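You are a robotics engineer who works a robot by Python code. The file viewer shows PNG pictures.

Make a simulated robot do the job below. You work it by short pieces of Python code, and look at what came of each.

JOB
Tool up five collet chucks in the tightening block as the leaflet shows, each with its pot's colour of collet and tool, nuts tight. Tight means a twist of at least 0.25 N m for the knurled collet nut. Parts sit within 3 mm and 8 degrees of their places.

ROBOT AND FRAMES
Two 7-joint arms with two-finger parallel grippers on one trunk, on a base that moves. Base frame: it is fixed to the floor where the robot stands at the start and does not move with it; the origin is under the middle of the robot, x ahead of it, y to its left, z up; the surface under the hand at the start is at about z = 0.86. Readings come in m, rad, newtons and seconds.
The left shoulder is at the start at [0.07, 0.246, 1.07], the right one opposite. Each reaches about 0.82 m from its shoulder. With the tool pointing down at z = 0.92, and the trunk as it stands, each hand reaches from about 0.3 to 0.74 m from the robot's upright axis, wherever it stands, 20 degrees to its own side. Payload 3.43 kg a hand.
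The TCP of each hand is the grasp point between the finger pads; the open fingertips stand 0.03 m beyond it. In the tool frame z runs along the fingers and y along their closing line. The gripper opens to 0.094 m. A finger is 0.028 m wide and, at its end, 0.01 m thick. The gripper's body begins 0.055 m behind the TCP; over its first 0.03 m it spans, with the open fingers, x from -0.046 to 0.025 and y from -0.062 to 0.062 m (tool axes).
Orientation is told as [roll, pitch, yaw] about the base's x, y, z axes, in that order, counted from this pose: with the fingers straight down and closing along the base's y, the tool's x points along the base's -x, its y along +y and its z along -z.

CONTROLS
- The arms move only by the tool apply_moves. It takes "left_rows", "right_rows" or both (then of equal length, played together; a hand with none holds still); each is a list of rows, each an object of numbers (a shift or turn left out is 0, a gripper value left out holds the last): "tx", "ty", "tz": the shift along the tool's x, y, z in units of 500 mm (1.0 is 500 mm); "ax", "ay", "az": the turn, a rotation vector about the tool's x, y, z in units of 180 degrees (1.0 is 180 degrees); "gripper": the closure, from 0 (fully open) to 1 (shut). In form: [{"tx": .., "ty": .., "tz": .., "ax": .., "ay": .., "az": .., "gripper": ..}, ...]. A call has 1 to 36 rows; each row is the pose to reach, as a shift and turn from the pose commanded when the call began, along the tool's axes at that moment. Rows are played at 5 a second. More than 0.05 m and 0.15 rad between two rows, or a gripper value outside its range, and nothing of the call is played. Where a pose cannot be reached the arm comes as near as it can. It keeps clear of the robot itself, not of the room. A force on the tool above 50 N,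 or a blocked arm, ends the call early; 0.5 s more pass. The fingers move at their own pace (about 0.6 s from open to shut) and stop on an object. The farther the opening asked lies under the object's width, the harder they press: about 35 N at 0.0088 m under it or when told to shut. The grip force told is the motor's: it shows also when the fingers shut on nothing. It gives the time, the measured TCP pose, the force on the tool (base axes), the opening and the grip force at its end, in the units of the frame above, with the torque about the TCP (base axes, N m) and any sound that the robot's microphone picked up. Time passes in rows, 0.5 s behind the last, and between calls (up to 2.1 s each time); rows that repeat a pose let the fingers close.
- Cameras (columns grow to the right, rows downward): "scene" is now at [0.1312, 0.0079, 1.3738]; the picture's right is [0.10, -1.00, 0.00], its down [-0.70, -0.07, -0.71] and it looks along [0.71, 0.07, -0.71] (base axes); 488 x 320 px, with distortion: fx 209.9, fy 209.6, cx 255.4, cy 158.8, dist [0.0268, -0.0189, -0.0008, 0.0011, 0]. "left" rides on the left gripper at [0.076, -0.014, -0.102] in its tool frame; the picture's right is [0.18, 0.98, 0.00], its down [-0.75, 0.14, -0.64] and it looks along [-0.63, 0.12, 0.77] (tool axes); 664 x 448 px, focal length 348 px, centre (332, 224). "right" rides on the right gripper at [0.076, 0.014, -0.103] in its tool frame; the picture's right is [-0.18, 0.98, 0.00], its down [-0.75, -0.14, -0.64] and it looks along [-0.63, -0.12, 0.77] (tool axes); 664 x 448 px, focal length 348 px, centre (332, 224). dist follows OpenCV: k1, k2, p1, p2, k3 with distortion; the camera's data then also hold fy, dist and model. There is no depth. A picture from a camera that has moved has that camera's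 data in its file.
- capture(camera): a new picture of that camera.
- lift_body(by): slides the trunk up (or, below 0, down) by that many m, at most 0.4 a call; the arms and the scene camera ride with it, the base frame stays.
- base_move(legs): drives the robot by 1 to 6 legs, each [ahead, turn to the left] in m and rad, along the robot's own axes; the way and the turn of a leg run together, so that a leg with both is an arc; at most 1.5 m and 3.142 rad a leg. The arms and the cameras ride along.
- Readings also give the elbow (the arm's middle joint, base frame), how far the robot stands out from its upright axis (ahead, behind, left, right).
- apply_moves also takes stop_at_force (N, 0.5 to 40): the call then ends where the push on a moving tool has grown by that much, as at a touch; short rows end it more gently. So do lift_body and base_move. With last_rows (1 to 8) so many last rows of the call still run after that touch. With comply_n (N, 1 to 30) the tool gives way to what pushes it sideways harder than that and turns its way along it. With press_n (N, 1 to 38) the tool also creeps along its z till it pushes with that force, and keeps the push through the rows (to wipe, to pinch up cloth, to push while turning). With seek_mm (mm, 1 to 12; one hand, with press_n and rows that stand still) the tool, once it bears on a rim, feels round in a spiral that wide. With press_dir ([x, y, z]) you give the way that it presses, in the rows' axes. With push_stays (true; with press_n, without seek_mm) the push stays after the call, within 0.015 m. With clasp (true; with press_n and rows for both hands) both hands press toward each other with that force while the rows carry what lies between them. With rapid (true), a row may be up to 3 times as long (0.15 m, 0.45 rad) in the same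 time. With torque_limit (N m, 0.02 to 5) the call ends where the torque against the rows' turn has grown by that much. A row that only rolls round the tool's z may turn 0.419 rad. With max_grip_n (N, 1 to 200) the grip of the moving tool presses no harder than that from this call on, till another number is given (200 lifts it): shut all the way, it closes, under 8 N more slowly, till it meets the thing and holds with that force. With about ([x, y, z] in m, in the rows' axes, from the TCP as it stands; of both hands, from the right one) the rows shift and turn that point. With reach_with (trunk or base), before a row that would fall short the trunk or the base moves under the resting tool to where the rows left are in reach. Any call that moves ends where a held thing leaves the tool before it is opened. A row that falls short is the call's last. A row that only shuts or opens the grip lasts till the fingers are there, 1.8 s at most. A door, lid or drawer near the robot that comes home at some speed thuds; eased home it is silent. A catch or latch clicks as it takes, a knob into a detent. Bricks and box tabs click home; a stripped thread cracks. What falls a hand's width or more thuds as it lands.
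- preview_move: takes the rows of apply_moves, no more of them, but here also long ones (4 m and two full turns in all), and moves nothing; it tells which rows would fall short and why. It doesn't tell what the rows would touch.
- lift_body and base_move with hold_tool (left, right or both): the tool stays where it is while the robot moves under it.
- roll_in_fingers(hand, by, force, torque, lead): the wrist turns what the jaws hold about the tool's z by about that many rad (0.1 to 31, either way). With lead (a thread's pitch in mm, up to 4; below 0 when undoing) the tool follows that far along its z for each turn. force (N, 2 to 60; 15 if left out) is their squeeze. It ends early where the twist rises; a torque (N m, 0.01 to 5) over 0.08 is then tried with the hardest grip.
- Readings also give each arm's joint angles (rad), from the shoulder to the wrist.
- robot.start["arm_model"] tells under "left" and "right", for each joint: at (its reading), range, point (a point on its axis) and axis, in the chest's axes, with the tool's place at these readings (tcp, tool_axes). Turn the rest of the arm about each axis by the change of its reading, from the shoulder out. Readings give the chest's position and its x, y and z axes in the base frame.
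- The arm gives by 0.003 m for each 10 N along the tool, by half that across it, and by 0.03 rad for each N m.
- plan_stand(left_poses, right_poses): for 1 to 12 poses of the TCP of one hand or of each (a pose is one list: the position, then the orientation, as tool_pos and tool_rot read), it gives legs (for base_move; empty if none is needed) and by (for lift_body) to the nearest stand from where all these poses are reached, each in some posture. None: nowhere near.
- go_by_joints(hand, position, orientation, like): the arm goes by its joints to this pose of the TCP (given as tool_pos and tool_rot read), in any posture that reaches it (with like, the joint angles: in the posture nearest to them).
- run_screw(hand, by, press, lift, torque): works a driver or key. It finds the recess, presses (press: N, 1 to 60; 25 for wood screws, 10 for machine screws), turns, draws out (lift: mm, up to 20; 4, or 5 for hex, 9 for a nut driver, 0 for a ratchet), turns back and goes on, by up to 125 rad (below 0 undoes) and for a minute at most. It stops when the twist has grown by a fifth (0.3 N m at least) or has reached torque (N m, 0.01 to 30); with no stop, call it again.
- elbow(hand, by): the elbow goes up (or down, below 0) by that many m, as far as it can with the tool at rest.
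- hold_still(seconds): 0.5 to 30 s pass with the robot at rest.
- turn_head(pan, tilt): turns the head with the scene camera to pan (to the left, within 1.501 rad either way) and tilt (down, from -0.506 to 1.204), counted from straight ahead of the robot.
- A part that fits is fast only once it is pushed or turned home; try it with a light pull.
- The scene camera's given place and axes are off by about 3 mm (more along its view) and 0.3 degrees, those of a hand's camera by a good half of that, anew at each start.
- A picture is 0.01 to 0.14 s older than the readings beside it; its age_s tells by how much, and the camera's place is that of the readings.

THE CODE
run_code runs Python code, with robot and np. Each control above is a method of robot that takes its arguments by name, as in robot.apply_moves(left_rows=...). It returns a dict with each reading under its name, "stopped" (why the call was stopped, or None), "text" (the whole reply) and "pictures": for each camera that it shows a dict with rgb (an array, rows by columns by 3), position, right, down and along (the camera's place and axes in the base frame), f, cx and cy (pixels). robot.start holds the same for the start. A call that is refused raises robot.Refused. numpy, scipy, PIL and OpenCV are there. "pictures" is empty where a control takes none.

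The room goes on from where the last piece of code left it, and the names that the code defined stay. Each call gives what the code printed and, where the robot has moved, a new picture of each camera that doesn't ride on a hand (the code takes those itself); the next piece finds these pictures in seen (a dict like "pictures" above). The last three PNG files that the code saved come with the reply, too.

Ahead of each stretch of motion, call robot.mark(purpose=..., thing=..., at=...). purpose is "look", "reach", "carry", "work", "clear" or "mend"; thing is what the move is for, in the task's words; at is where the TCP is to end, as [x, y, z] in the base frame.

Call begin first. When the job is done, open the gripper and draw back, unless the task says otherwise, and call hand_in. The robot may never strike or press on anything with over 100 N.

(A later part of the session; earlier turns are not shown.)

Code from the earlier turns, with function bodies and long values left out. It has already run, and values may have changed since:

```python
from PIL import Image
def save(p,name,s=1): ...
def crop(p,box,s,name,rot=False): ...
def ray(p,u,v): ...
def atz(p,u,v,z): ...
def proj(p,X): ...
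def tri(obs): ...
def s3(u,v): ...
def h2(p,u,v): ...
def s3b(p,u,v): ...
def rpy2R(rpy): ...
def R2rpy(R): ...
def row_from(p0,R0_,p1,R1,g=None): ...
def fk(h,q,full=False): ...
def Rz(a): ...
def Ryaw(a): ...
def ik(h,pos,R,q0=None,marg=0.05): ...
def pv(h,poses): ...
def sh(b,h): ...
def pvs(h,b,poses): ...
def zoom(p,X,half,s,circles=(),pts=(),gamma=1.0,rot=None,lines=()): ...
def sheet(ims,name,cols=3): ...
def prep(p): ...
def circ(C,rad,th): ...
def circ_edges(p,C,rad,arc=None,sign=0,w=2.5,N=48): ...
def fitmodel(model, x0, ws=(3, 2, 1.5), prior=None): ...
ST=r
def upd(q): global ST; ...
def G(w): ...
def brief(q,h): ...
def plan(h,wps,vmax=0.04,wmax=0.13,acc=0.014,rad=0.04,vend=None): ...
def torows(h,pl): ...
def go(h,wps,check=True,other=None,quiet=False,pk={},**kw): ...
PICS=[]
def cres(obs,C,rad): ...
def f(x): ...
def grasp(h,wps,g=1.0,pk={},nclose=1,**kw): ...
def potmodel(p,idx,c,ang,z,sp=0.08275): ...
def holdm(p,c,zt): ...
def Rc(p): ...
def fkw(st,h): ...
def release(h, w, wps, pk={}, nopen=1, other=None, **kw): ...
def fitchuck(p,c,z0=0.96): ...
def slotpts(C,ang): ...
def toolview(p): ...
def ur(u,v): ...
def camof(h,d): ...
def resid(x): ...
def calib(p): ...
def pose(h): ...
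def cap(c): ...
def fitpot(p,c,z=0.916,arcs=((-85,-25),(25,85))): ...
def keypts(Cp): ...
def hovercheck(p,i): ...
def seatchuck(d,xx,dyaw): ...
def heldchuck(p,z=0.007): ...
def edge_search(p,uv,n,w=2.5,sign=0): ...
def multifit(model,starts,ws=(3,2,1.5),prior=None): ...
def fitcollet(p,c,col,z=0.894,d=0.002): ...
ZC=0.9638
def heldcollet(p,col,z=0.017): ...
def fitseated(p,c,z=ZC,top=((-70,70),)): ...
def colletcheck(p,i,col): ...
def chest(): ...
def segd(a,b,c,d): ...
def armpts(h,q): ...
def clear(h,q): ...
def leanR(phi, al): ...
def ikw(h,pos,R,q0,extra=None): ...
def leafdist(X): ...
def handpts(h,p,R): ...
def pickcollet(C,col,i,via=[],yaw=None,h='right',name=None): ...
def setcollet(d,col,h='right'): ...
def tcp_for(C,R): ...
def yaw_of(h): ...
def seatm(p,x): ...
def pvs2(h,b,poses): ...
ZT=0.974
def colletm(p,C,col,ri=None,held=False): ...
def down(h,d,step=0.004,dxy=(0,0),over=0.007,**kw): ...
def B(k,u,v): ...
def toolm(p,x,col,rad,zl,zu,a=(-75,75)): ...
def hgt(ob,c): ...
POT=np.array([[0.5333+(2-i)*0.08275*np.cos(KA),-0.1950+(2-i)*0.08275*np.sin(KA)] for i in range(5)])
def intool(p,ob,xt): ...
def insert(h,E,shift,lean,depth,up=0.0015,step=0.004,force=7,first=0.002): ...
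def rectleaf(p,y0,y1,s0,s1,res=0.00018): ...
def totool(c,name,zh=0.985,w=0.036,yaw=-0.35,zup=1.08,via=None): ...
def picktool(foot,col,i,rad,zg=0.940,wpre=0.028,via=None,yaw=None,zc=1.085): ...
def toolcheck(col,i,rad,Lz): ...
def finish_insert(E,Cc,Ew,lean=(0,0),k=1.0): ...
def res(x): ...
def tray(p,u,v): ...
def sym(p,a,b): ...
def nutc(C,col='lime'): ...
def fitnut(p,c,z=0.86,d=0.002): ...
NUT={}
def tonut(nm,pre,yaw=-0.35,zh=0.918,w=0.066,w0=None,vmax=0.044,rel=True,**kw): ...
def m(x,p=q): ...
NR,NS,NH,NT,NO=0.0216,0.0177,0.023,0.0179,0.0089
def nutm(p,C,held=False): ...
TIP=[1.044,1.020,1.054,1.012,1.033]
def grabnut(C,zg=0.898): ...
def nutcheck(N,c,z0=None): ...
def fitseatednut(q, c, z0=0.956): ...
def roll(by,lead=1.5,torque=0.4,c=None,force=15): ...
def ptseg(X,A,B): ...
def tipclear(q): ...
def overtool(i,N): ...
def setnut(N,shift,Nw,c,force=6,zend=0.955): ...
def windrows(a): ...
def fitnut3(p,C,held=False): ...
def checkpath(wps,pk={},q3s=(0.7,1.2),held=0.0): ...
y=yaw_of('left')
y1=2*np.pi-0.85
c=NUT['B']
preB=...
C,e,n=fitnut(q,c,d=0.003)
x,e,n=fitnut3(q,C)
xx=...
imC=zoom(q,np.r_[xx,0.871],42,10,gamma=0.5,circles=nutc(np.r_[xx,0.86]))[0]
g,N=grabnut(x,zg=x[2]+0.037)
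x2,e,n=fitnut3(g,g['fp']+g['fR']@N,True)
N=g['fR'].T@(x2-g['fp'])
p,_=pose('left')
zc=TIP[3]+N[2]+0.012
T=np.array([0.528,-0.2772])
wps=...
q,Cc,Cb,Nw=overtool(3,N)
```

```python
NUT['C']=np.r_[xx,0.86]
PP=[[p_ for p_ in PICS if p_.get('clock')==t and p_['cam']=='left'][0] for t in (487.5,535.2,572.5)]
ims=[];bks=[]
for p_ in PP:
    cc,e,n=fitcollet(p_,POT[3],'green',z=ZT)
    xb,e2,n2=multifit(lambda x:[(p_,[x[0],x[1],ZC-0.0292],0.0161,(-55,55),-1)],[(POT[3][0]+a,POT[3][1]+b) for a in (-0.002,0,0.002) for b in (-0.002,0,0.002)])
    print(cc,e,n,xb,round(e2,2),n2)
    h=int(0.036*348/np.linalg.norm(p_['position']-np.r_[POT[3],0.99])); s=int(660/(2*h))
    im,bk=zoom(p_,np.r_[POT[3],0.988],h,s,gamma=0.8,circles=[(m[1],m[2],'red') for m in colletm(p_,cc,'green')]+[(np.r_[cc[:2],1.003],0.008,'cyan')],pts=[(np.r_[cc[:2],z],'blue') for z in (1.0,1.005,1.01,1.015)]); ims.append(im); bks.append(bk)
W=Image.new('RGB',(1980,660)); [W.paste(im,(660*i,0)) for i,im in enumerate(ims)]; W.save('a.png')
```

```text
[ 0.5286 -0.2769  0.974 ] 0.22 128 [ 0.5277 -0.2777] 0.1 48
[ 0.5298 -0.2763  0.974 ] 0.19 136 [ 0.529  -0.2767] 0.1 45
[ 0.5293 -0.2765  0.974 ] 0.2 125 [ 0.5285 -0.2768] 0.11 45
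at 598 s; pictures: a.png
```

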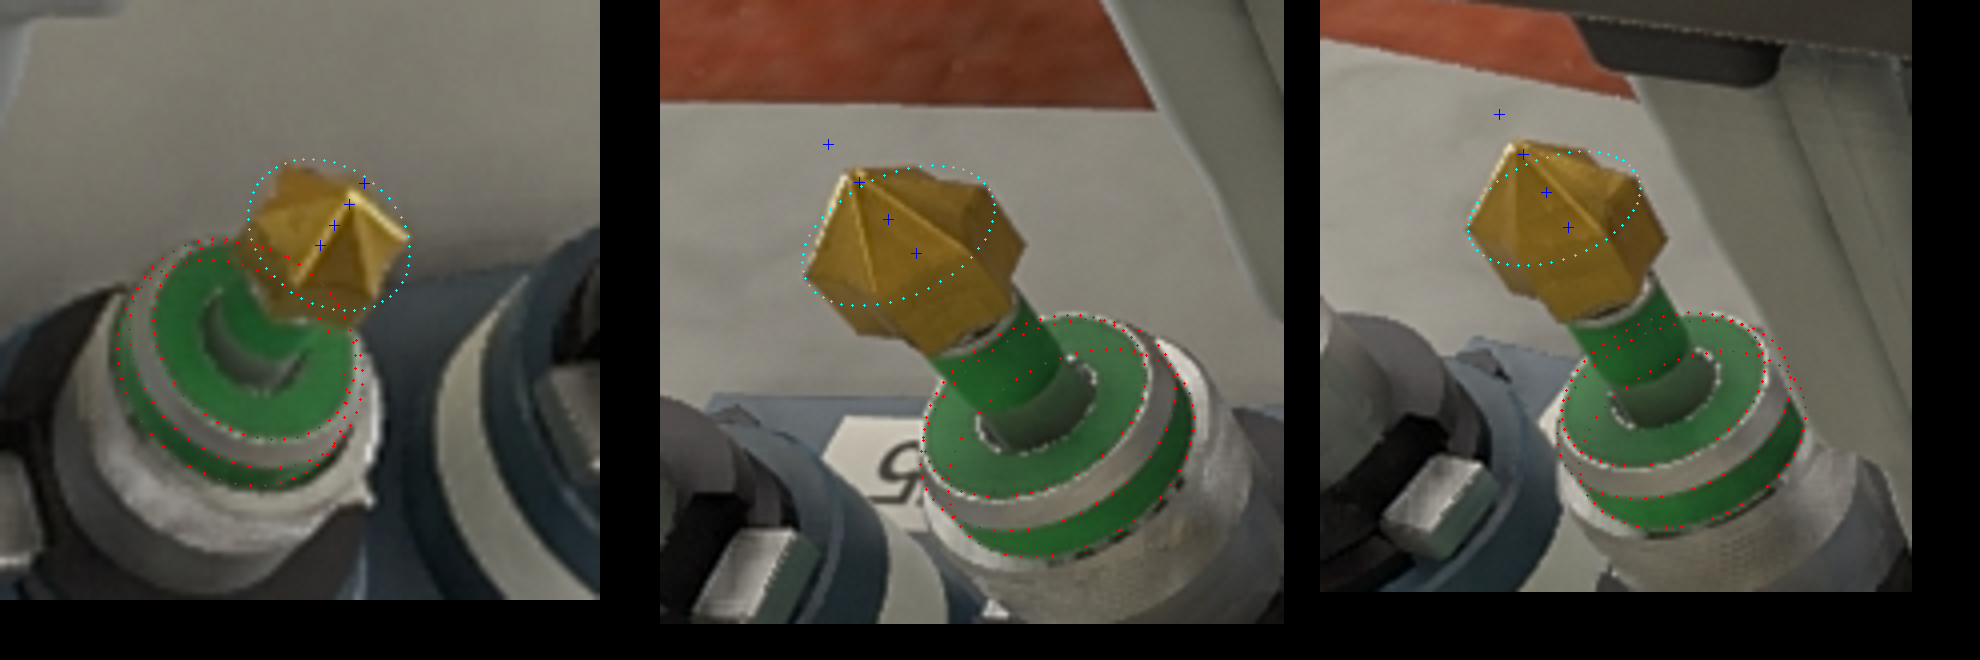

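```python
dHead=np.array([0.0011,0.0007])   # head axis relative to the chuck's base circle
down('left',Nw[2]-0.9885,step=0.004,dxy=(Cb[:2]+dHead-Nw[:2])*0.9,over=0.012,stop_at_force=6)
q,Cb,Nw=nutcheck(N,Cb)
H=Cb[:2]+dHead; print('to head',H-(q['fp']+q['fR']@(N-[0,0,0.021]))[:2])
zoom(q,Nw+[0,0,0.02],36,13,gamma=0.6,circles=[(Nw+[0,0,NH],NO,'lime'),(np.r_[H,1.003],0.008,'cyan')],pts=[(np.r_[H,1.011],'red')])[0].save('b.png')
```

```text
left t 599.8 pos [0.5283, -0.2768, 1.0253] rot [0.001, 0.005, -0.851] F [0.3, -1.2, -1.6] T [-0.01, 0.01, -0.01] w 0.0426 g 35.3 q [1.496, 0.232, 1.785, 1.468, -0.885, -2.197, 2.026] STOP: None
    ["left joints allow a turn about the tool's z of: [5.411, -1.92]"]
chuck [ 0.5284 -0.277   0.9346] 0.08 48 nut [ 0.5285 -0.277   0.9888] shift [-0.0001  0.    ] tilt [ 0.0004  0.0054 -0.8505]
to head [0.001  0.0008]
at 600 s; pictures: scene, a.png, b.png
```

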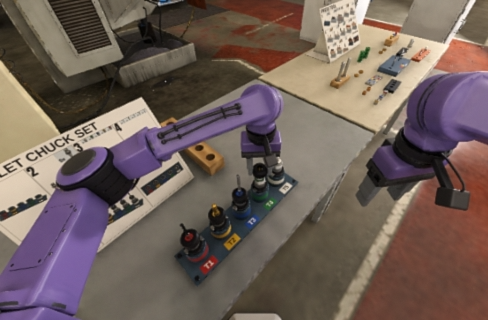

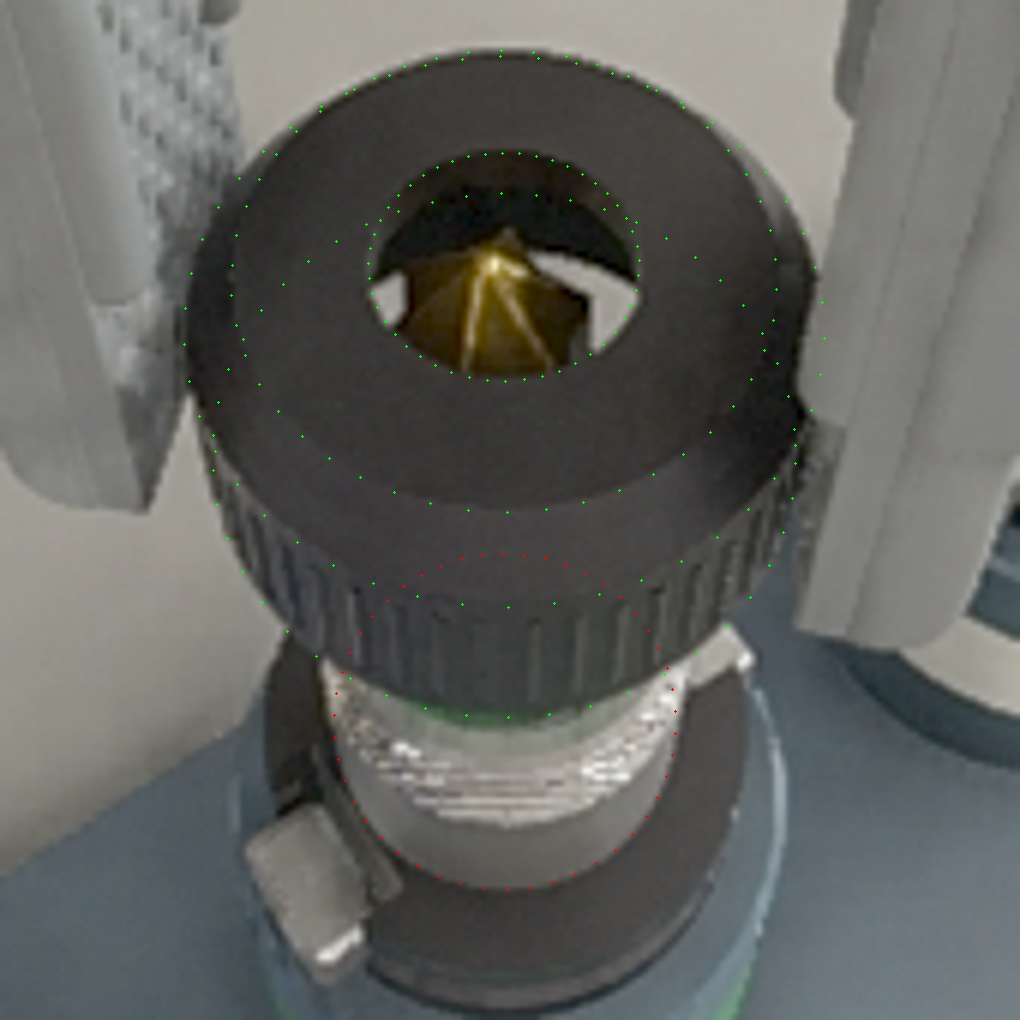

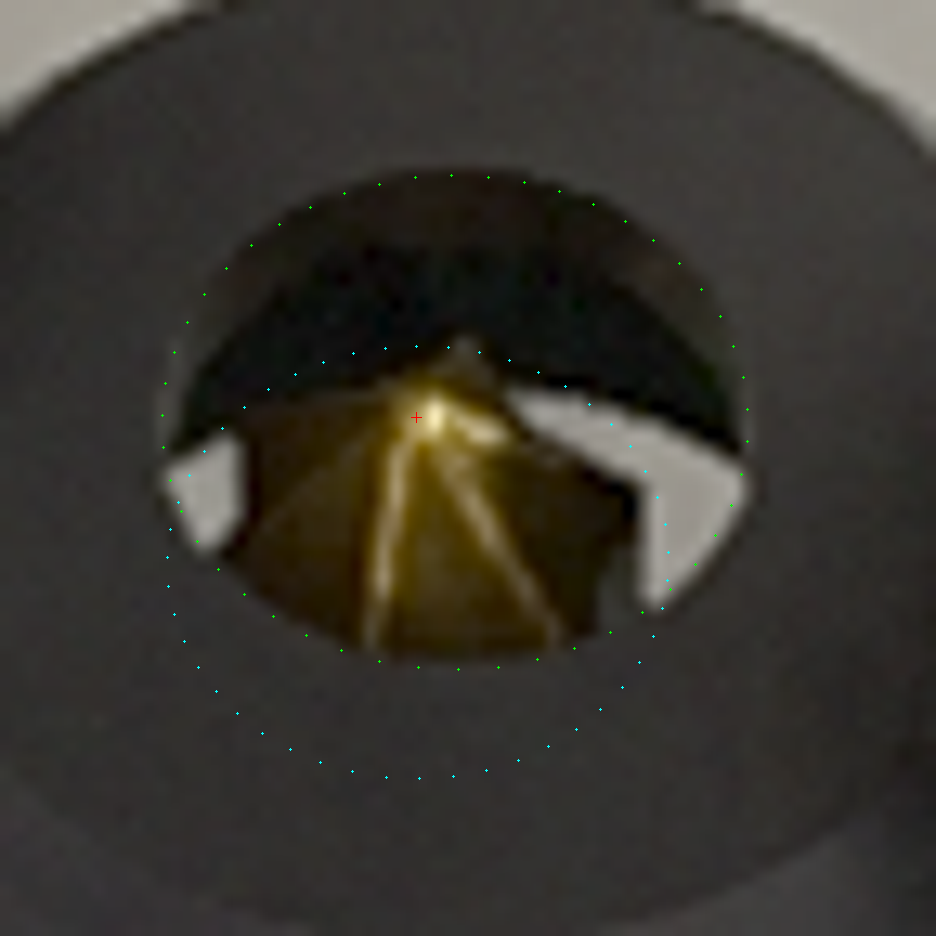

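```python
p0,R0_=pose('left'); Rn=Ryaw(yaw_of('left')); e0=p0+R0_@N; rows=[]
for z in [0.9865,0.984,0.981,0.978,0.975,0.972,0.969,0.9665,0.9645,0.9625,0.961,0.9595,0.958,0.9565,0.955]:
    s=np.array([0.0005,0.0004])*(1 if z>0.968 else 0.3)
    rows.append(row_from(p0,R0_,np.r_[e0[:2]+s,z]-Rn@N,Rn))
r=upd(robot.apply_moves(left_rows=rows,stop_at_force=6)); brief(r,'left')
q,Cb,Nw=nutcheck(N,Cb); print(fitseatednut(q,Cb,0.959))
```

```text
left t 603.6 pos [0.5271, -0.2777, 0.9962] rot [0.0, -0.003, -0.851] F [-1.7, -1.3, 0.7] T [-0.03, 0.03, -0.01] w 0.0426 g 34.5 q [1.414, 0.241, 1.787, 1.489, -0.997, -2.15, 1.995] STOP: stopped in row 15 (left hand): the force on the tool changed by as much as was asked; the commanded pose now lies on the row's line, as far along as the tool got
    ["left joints allow a turn about the tool's z of: [5.411, -1.92]", "stopped in row 15 (left hand): the force on the tool changed by as much as was asked; the commanded pose now lies on the row's line, as far along as the tool got"]
chuck [ 0.5273 -0.2781  0.9346] 0.08 48 nut [ 0.5274 -0.2781  0.9598] shift [-0.0001  0.    ] tilt [-0.0005 -0.0032 -0.8513]
(array([ 0.5273, -0.278 ,  0.9601]), 0.17, 156)
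at 604 s; pictures: scene, a.png
```

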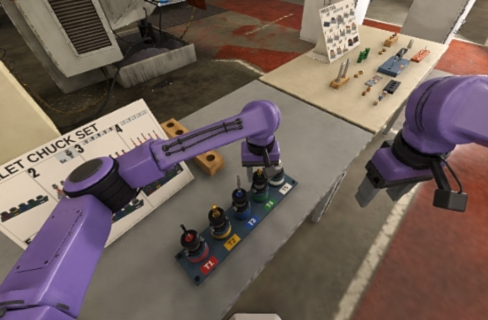

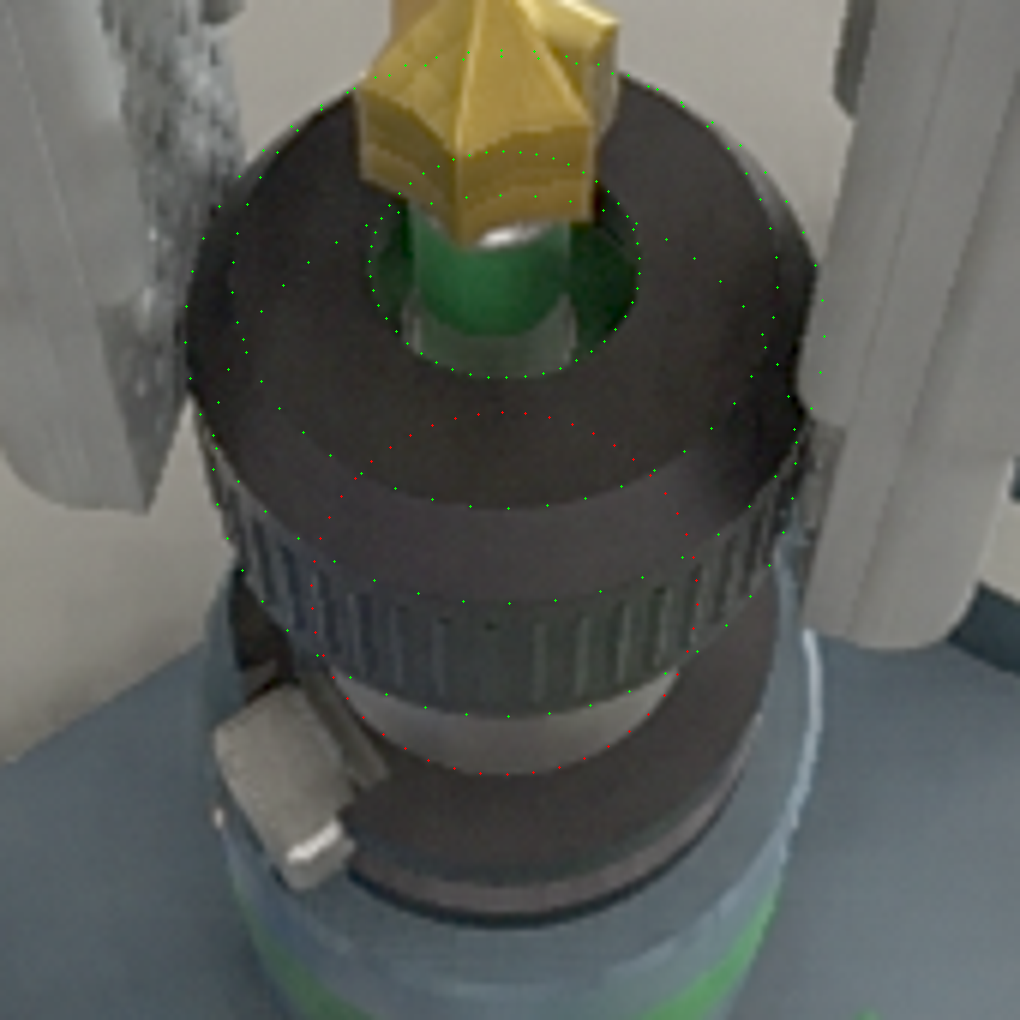

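```python
robot.mark(purpose='work',thing='screw the collet nut tight on T4',at=[Cb[0],Cb[1],0.991])
r,q,x=roll(27,lead=1.5); print(ST['left_elbow'],r['left_mean force']); crop(q,(0,0,664,448),2,'left.png',True)
```

```text
left t 678.3 pos [0.5269, -0.2767, 0.9933] rot [0.001, -0.004, 2.424] F [-0.8, -0.7, 1.0] T [0.0, -0.01, 0.01] w 0.066 g 0.0 q [1.941, 0.18, 1.145, 1.478, -0.71, -1.518, -1.379] STOP: the twist at the wrist rose to the torque asked for
    ['fingers rolled: 19.391', 'strokes: 8', 'stopped: the twist at the wrist rose to the torque asked for']
nut [ 0.5278 -0.2769  0.9555] 0.18 127 tcp [ 0.5275 -0.2771  0.9919] [-0.     -0.0038  2.4236]
[0.6503, 0.0229, 1.2674] [-0.02, -0.12, 0.63]
at 678 s; pictures: scene, a.png, left.png
```

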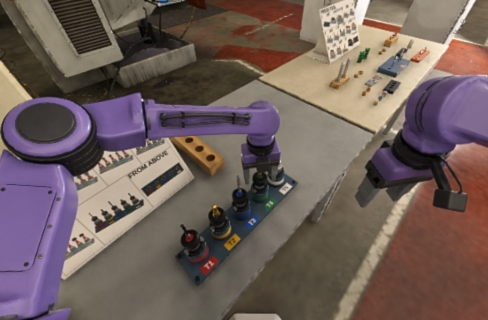

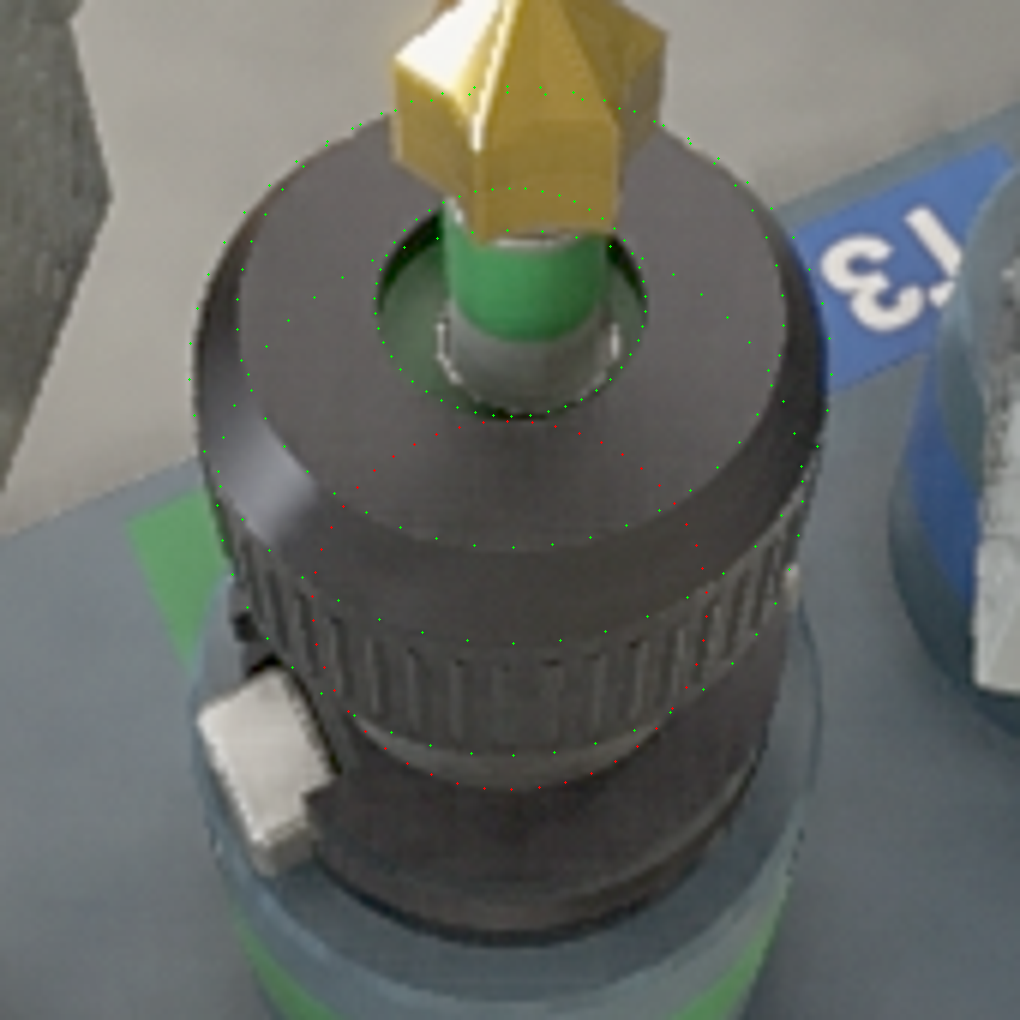

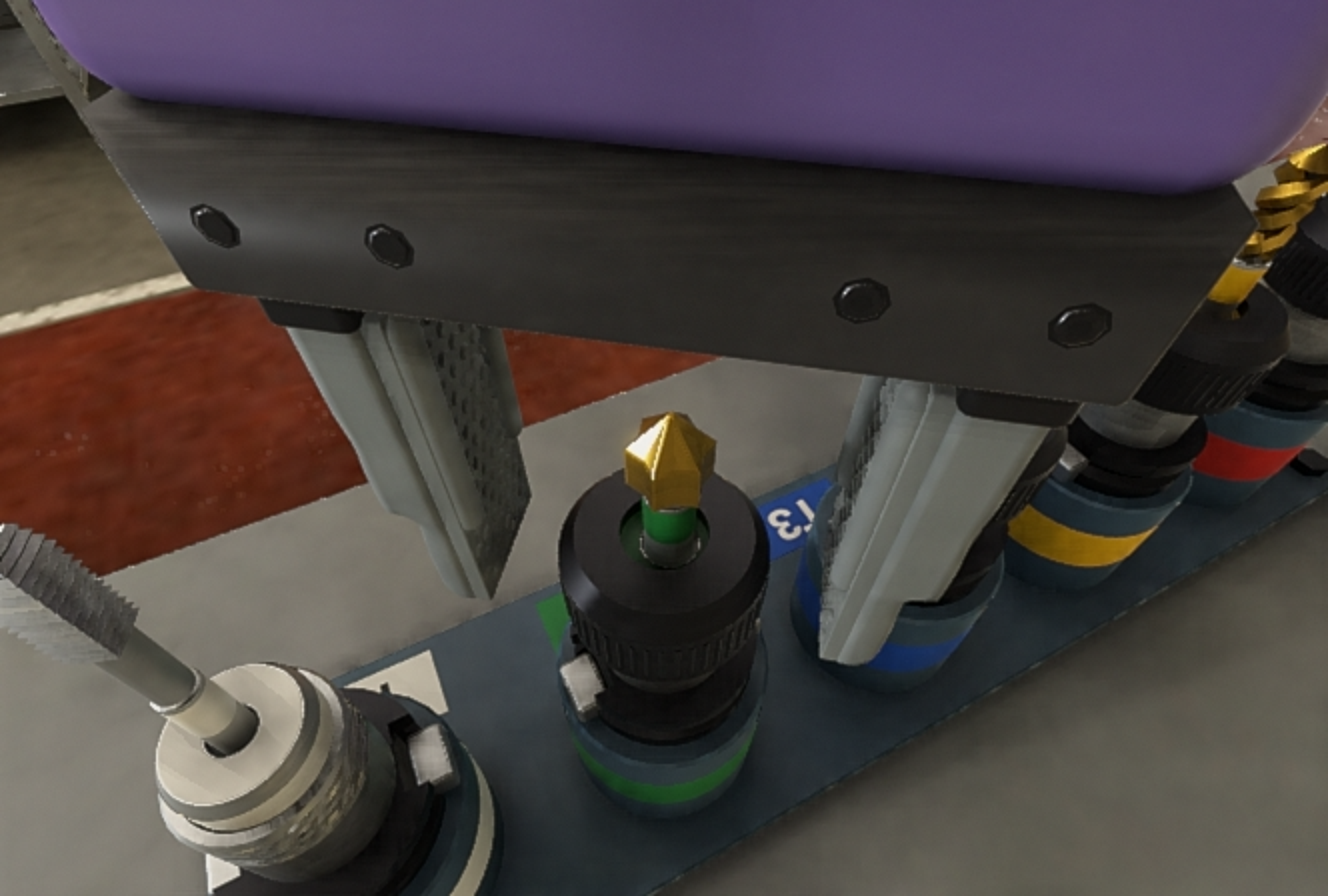

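```python
p,_=pose('left'); y=yaw_of('left'); y1=2*np.pi-0.85; c=NUT['C']; f=lambda t:y+t*(y1-y)
wps=[dict(p=(p[0],p[1],1.10),yaw=f(0.06),r=0.03),dict(p=(0.63,-0.22,1.115),yaw=f(0.17),r=0.05),dict(p=(0.73,0.02,1.125),yaw=f(0.45),r=0.08),dict(p=(0.755,0.31,1.06),yaw=f(0.76),w=0.066,r=0.06),dict(p=(0.87,0.395,1.03),yaw=f(0.9),r=0.05),dict(p=(c[0]-0.01,c[1]+0.003,0.985),yaw=y1,r=0.04),dict(p=(c[0],c[1],0.918),yaw=y1)]
checkpath(wps,pk=dict(vmax=0.044))
for p_,R,g_ in plan('left',wps,vmax=0.044):
    hp=handpts('left',p_,R); d=leafdist(hp); dt=min(np.linalg.norm(hp-np.r_[POT[i],TIP[i]],axis=1).min() for i in (0,1,2,4)); print(np.round(p_,3),round(R2rpy(R)[2],2),d.min().round(3),round(dt,3))
```

```text
30 rows every row is in reach
hand-leaflet 0.056
forearm 0.143 wrist 0.106 elbow z 1.07 err 0.002 q [ 2.94  1.6   0.    0.83 -0.95 -1.68 -0.21]
[ 0.527 -0.277  1.003] 2.44 0.234 0.012
[ 0.527 -0.277  1.028] 2.48 0.245 0.032
[ 0.527 -0.277  1.067] 2.55 0.261 0.043
[ 0.545 -0.267  1.102] 2.66 0.25 0.039
[ 0.583 -0.246  1.108] 2.78 0.208 0.057
[ 0.618 -0.221  1.113] 2.91 0.172 0.086
[ 0.642 -0.19   1.116] 3.04 0.153 0.102
[ 0.658 -0.153  1.118] -3.11 0.142 0.117
[ 0.673 -0.116  1.119] -2.98 0.129 0.127
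[ 0.689 -0.079  1.121] -2.85 0.119 0.129
[ 0.704 -0.042  1.122] -2.72 0.11 0.14
[ 0.717 -0.005  1.122] -2.59 0.104 0.157
[0.727 0.034 1.119] -2.46 0.098 0.176
[0.734 0.073 1.113] -2.33 0.087 0.197
[0.738 0.114 1.104] -2.2 0.078 0.218
[0.742 0.154 1.095] -2.07 0.07 0.237
[0.745 0.194 1.086] -1.94 0.062 0.26
[0.748 0.234 1.077] -1.82 0.056 0.285
[0.753 0.274 1.068] -1.69 0.056 0.314
[0.768 0.309 1.059] -1.56 0.065 0.345
[0.795 0.339 1.05 ] -1.43 0.074 0.38
[0.83  0.365 1.041] -1.3 0.095 0.419
[0.867 0.385 1.03 ] -1.18 0.096 0.457
[0.909 0.389 1.018] -1.07 0.091 0.489
[0.951 0.382 1.006] -0.99 0.093 0.517
[0.992 0.376 0.993] -0.91 0.118 0.548
[1.019 0.372 0.969] -0.86 0.133 0.567
[1.026 0.37  0.943] -0.85 0.135 0.57
[1.028 0.369 0.926] -0.85 0.138 0.572
[1.029 0.369 0.918] -0.85 0.138 0.573
at 678 s; pictures: scene
```

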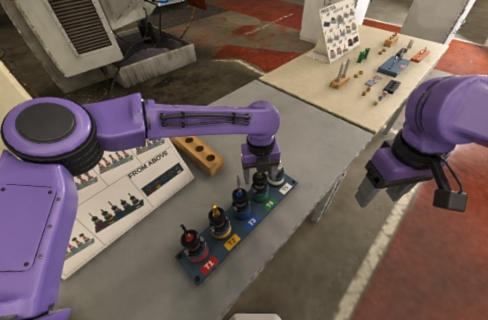

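```python
robot.mark(purpose='reach',thing='collet nut',at=[c[0],c[1],0.897])
go('left',wps,pk=dict(vmax=0.044)); print(ST['left_elbow'])
q=cap('left'); C,e,n=fitnut(q,c,d=0.003); x,e,n=fitnut3(q,C); print(C,x,e,n,'off',x-q['fp'])
crop(q,(0,0,664,448),2,'left.png',True); zoom(q,x+[0,0,0.011],75,6,gamma=0.5,circles=nutc(x))[0].save('a.png')
```

```text
left t 684.8 pos [1.0274, 0.3701, 0.9199] rot [-0.002, 0.002, -0.851] F [0.1, -0.1, 0.4] T [0.01, -0.03, -0.03] w 0.066 g 0.0 q [1.962, 1.573, 0.916, 0.831, -0.894, -1.649, -0.232] STOP: None
    ["left joints allow a turn about the tool's z of: [2.793, -3.142]"]
[0.697, 0.3806, 1.1682]
[1.0295 0.3681 0.86  ] [1.0288 0.3687 0.8616] 0.09 287 off [ 0.0015 -0.0015 -0.058 ]
at 685 s; pictures: scene, left.png, a.png
```

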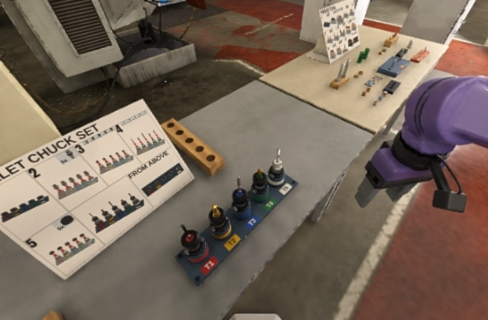

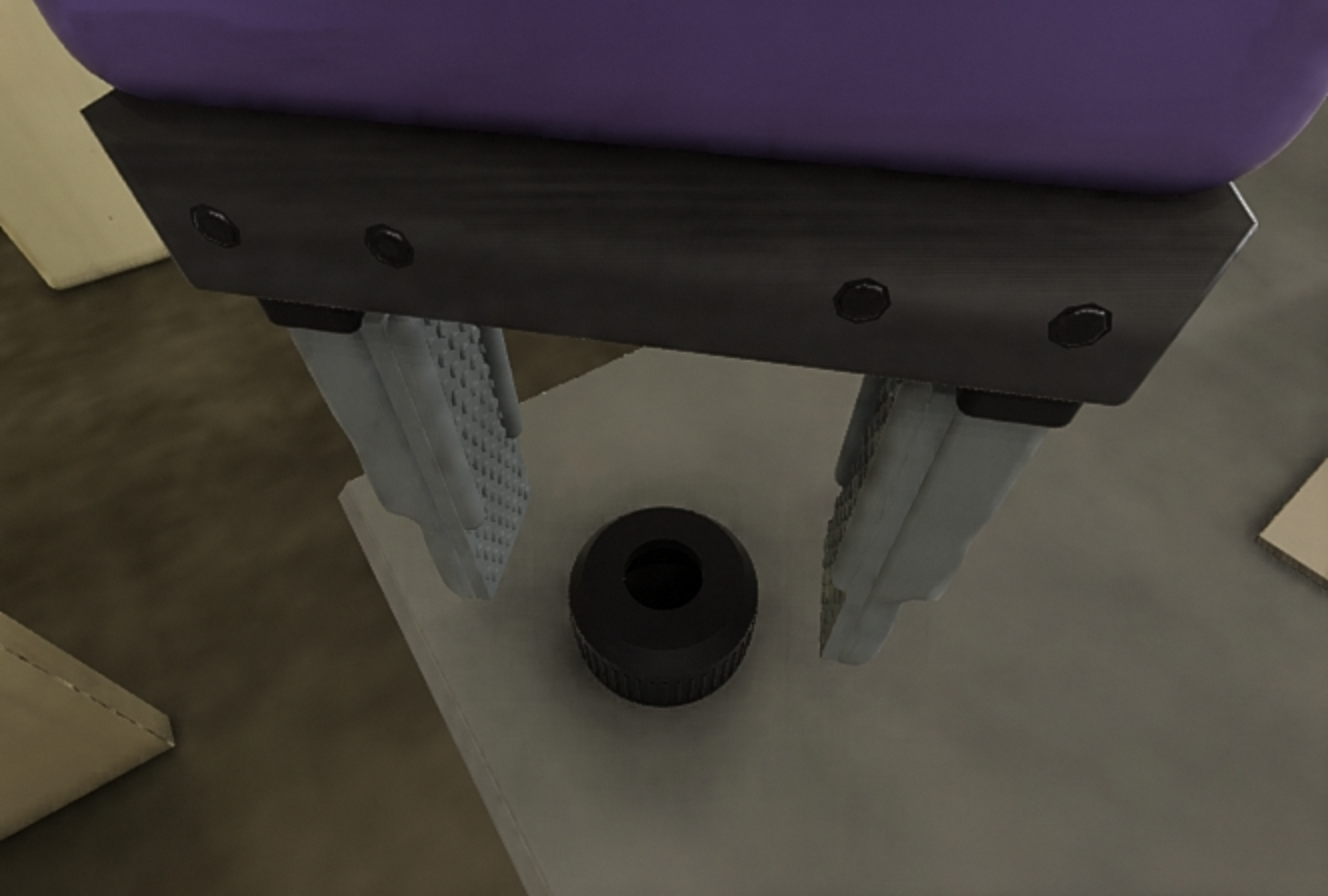

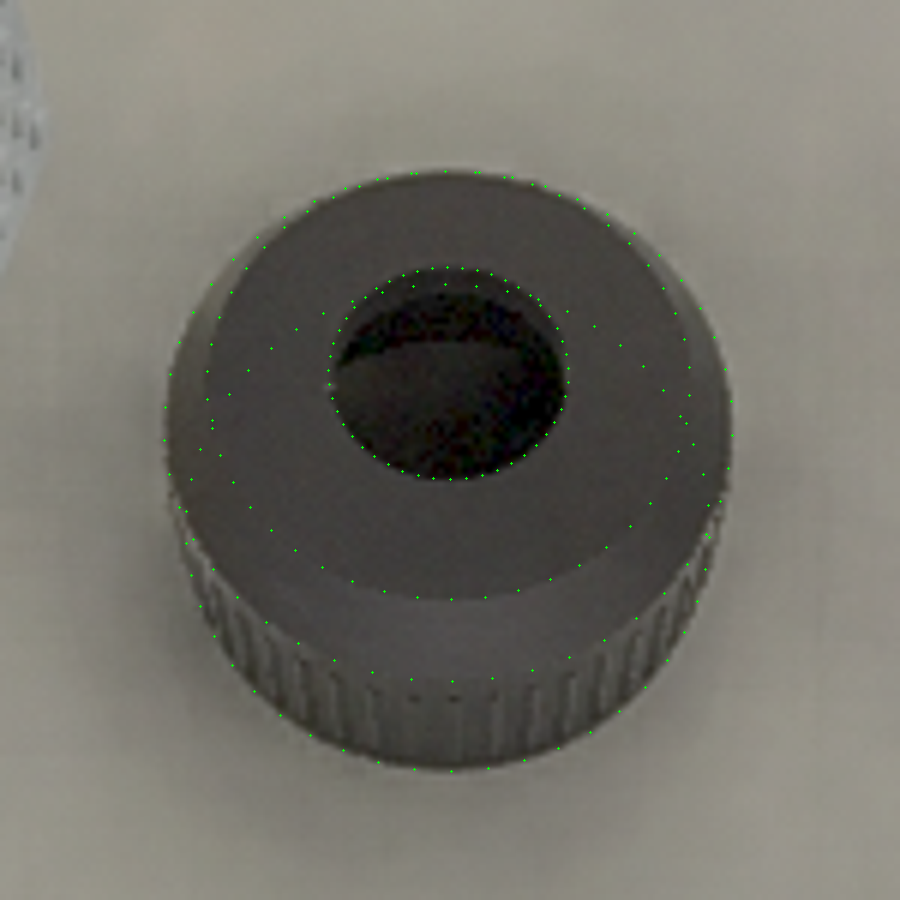

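```python
tw=hgt((PP[0],*ur(1228,583)),POT[4]); print('white tip',tw); TIP[4]=max(1.033,float(tw[2]))
g,N=grabnut(x,zg=x[2]+0.038)
x2,e,n=fitnut3(g,g['fp']+g['fR']@N,True); N=g['fR'].T@(x2-g['fp']); print('tool frame',N,e,n)
robot.mark(purpose='carry',thing='collet nut over the white tool onto the chuck in T5',at=[POT[4][0],POT[4][1],0.997])
p,_=pose('left'); zc=TIP[4]+N[2]+0.013; T=np.array([0.522,-0.3585])
wps=[dict(p=(p[0]-0.005,p[1]+0.002,0.97),r=0.04),dict(p=(0.87,0.395,1.03),r=0.05),dict(p=(0.755,0.31,1.06),r=0.06),dict(p=(0.73,0.02,1.115),r=0.1),dict(p=(0.615,-0.29,zc+0.02),r=0.05),dict(p=(T[0],T[1],zc+0.008),r=0.008),dict(p=(T[0],T[1],zc-0.003))]
checkpath(wps,pk=dict(vmax=0.043,acc=0.01))
go('left',wps,pk=dict(vmax=0.043,acc=0.01)); print(ST['left_elbow'])
q,Cc,Cb,Nw=overtool(4,N)
```

```text
white tip [ 0.5228 -0.3599  1.0291]
left t 686.6 pos [1.031, 0.3684, 0.8973] rot [0.002, 0.0, -0.852] F [0.1, 0.3, -0.5] T [-0.05, -0.01, -0.01] w 0.0403 g 34.7 q [1.895, 1.531, 0.85, 0.792, -0.826, -1.548, -0.297] STOP: None
    ["left joints allow a turn about the tool's z of: [2.618, -3.316]"]
nut bottom below TCP 0.03756586568603193
nut in tool frame [-0.0003 -0.0002  0.0376] 0.1224621218114994 144
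tool frame [-0.0001 -0.0003  0.0373] 0.09 192
31 rows every row is in reach
hand-leaflet 0.061
forearm 0.141 wrist 0.104 elbow z 1.13 err 0.0 q [ 1.58 -0.12  1.9   0.89 -0.92 -2.32  1.87]
left t 693.3 pos [0.5247, -0.3607, 1.0812] rot [-0.002, 0.0, -0.85] F [0.0, 0.3, -1.4] T [0.0, 0.02, 0.01] w 0.0403 g 35.1 q [1.611, -0.115, 1.854, 0.873, -0.897, -2.274, 1.834] STOP: None
    ["left joints allow a turn about the tool's z of: [5.061, -1.745]"]
[0.5867, -0.0383, 1.196]
collet [ 0.5231 -0.3592  0.974 ] 0.26 136 chuck [ 0.523  -0.3598  0.9346] 0.05 48 nut [ 0.5246 -0.3615  1.0433] shift [-0.0014  0.0024] [-0.0015  0.0017] tilt [-0.0032 -0.0001 -0.8498]
at 693 s; pictures: scene, b.png, left.png, a.png
```

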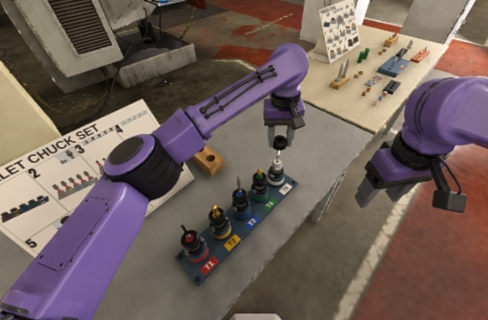

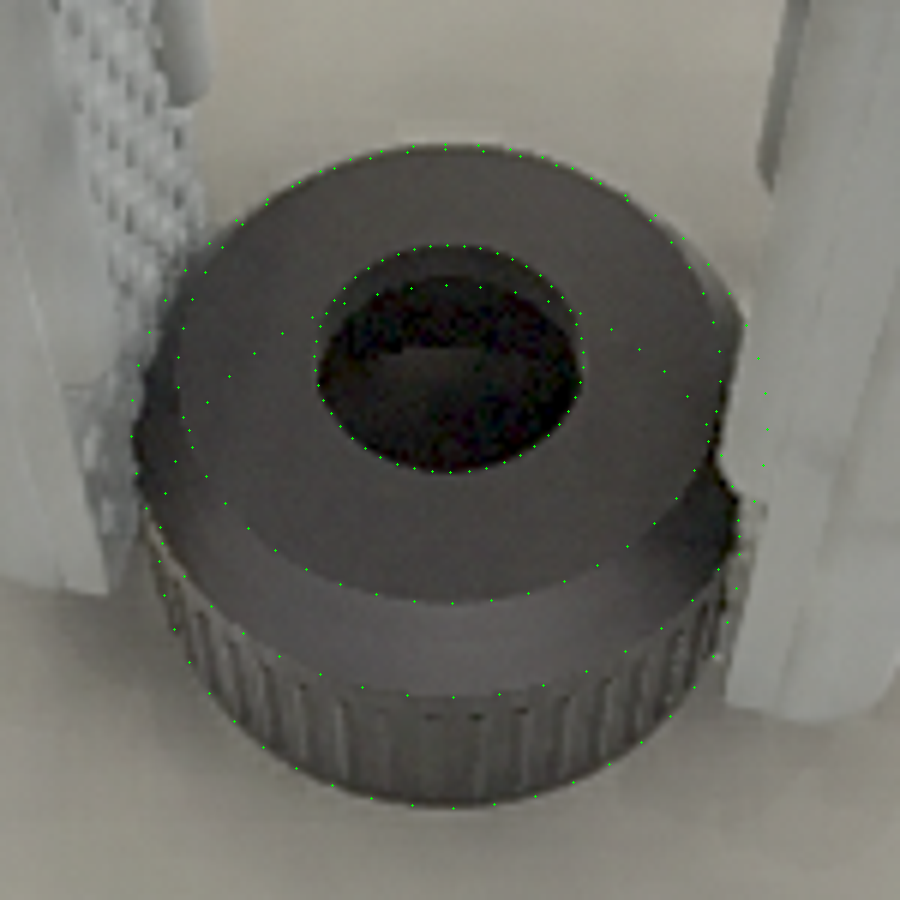

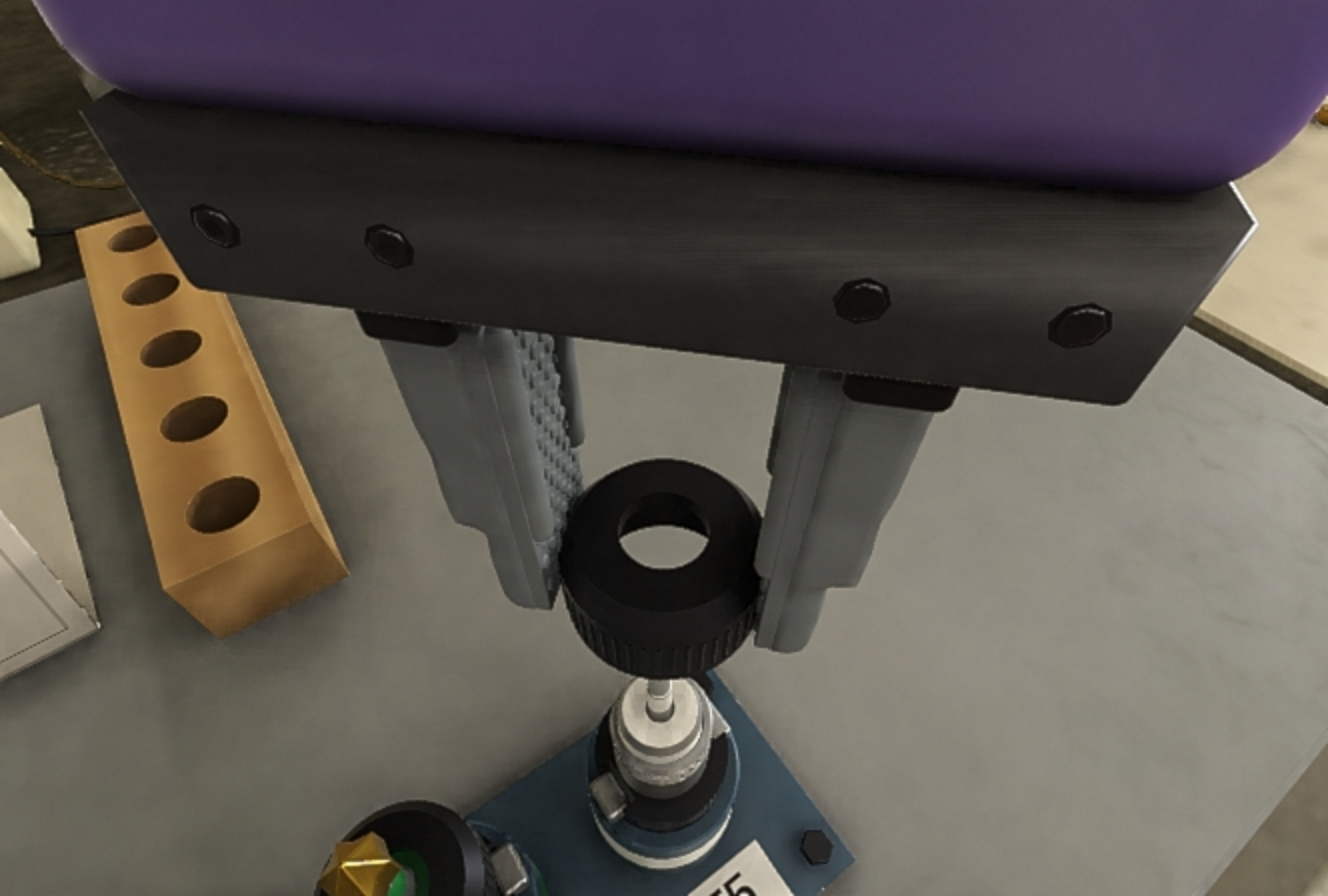

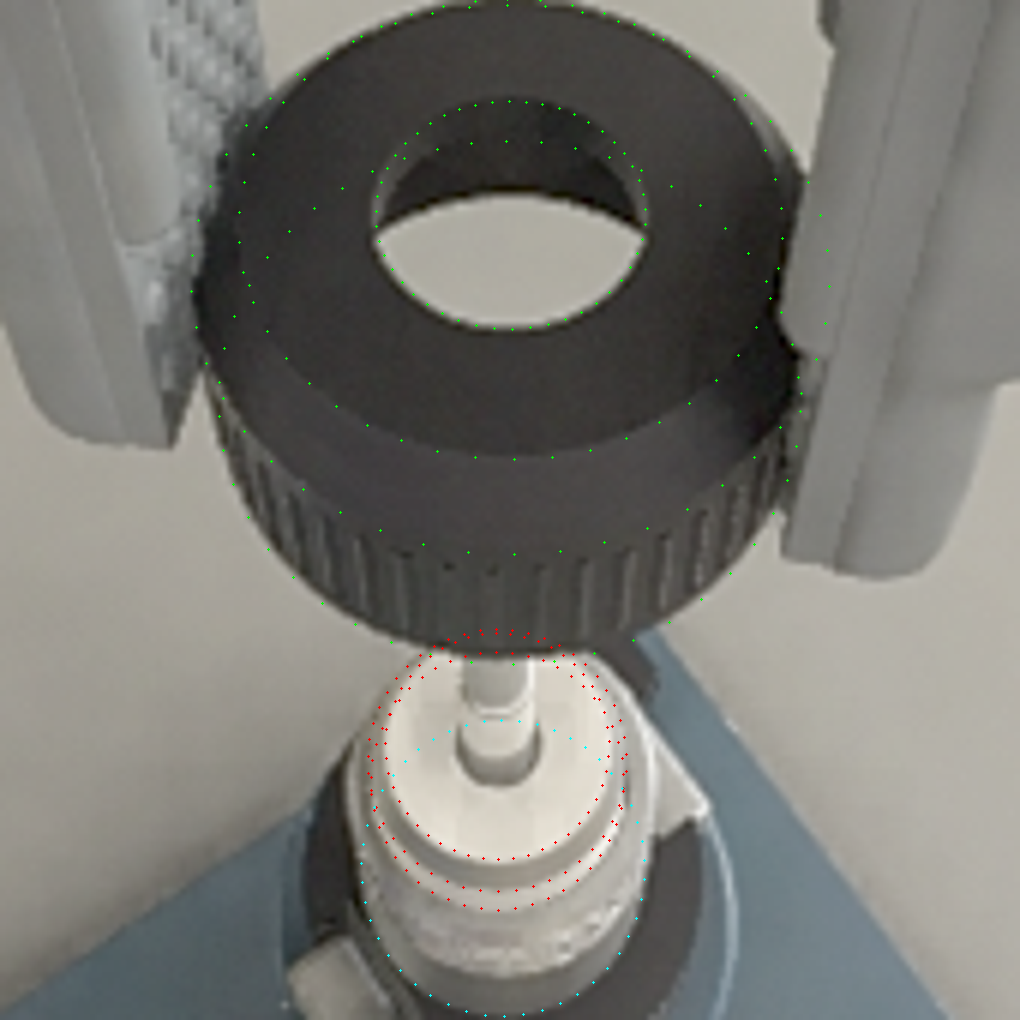

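```python
q0=np.array(ST['left_joint angles'])
for q3 in (1.5,1.85,2.0,2.2):
    qq,e=ikw('left',[0.523,-0.36,0.991],Ryaw(-0.85),q0,extra=lambda q:[0.3*(q[2]-q3)])
    P_,t,R=armpts('left',qq)
    print(q3,np.round(qq,2),round(e,4),tipclear(qq),[round(float(ptseg(np.r_[POT[i],TIP[i]],P_[1],P_[3])),3) for i in range(3)],np.round(P_[3:5],3))
sc=seen['scene']; Eb=np.array(ST['left_elbow']); d=np.linalg.norm(Eb-sc['position']); print(d)
zoom(sc,Eb,100,5,gamma=0.8,circles=[(Eb,0.05,'lime'),(Eb,0.07,'red')],pts=[(Eb,'yellow')])[0].save('b.png')
```

```text
1.5 [ 1.62 -0.07  1.5   0.95 -0.89 -1.87  1.64] 0.0 ([0.155, 0.172, 0.133, 0.171, 0.148], array([ 0.601 , -0.0336,  1.1888]), array([ 0.5229, -0.36  ,  1.181 ])) [0.151, 0.196, 0.221] [[ 0.601 -0.034  1.189]
 [ 0.595 -0.144  1.188]]
1.85 [ 1.42 -0.09  1.85  0.95 -1.14 -2.12  1.76] 0.0 ([0.11, 0.136, 0.109, 0.159, 0.147], array([ 0.5954, -0.0346,  1.1415]), array([ 0.5229, -0.36  ,  1.181 ])) [0.109, 0.155, 0.193] [[ 0.595 -0.035  1.141]
 [ 0.59  -0.145  1.148]]
2.0 [ 1.34 -0.12  2.    0.95 -1.24 -2.24  1.8 ] 0.0 ([0.089, 0.12, 0.098, 0.153, 0.146], array([ 0.5871, -0.0357,  1.1224]), array([ 0.5229, -0.36  ,  1.181 ])) [0.089, 0.137, 0.181] [[ 0.587 -0.036  1.122]
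 [ 0.583 -0.146  1.132]]
2.2 [ 1.23 -0.18  2.2   0.95 -1.37 -2.39  1.84] 0.0 ([0.062, 0.098, 0.084, 0.144, 0.144], array([ 0.5705, -0.0377,  1.0996]), array([ 0.5229, -0.36  ,  1.181 ])) [0.062, 0.114, 0.168] [[ 0.57  -0.038  1.1  ]
 [ 0.569 -0.148  1.113]]
0.40147246480923204
at 693 s; pictures: b.png
```

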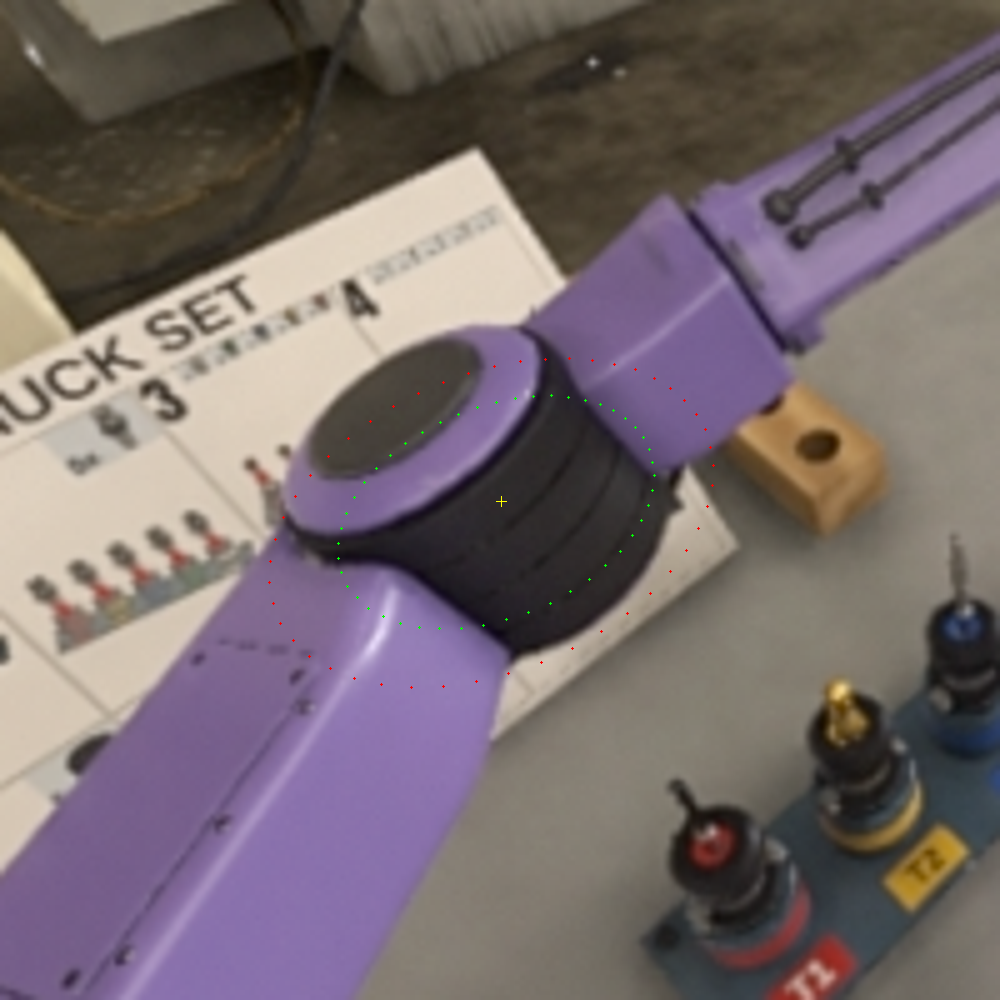

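```python
down('left',Nw[2]-0.9685,step=0.005,dxy=((Cc+Cb)/2-Nw)[:2]*0.9,over=0.01,stop_at_force=6)
q,Cb,Nw=nutcheck(N,Cb); print(ST['left_elbow'],tipclear(np.array(ST['left_joint angles']))[0])
```

```text
left t 696.8 pos [0.5224, -0.3597, 1.0054] rot [-0.002, 0.0, -0.85] F [0.1, -0.8, -1.3] T [0.0, 0.01, 0.0] w 0.0403 g 34.8 q [1.477, -0.077, 1.815, 0.96, -1.058, -2.133, 1.775] STOP: None
    ["left joints allow a turn about the tool's z of: [4.887, -1.745]"]
chuck [ 0.5226 -0.3601  0.9346] 0.07 48 nut [ 0.522  -0.3596  0.9685] shift [ 0.0006 -0.0005] tilt [-0.0019 -0.0002 -0.85  ]
[0.5958, -0.0366, 1.1528] [0.122, 0.149, 0.123, 0.173, 0.162]
at 697 s; pictures: scene, a.png
```

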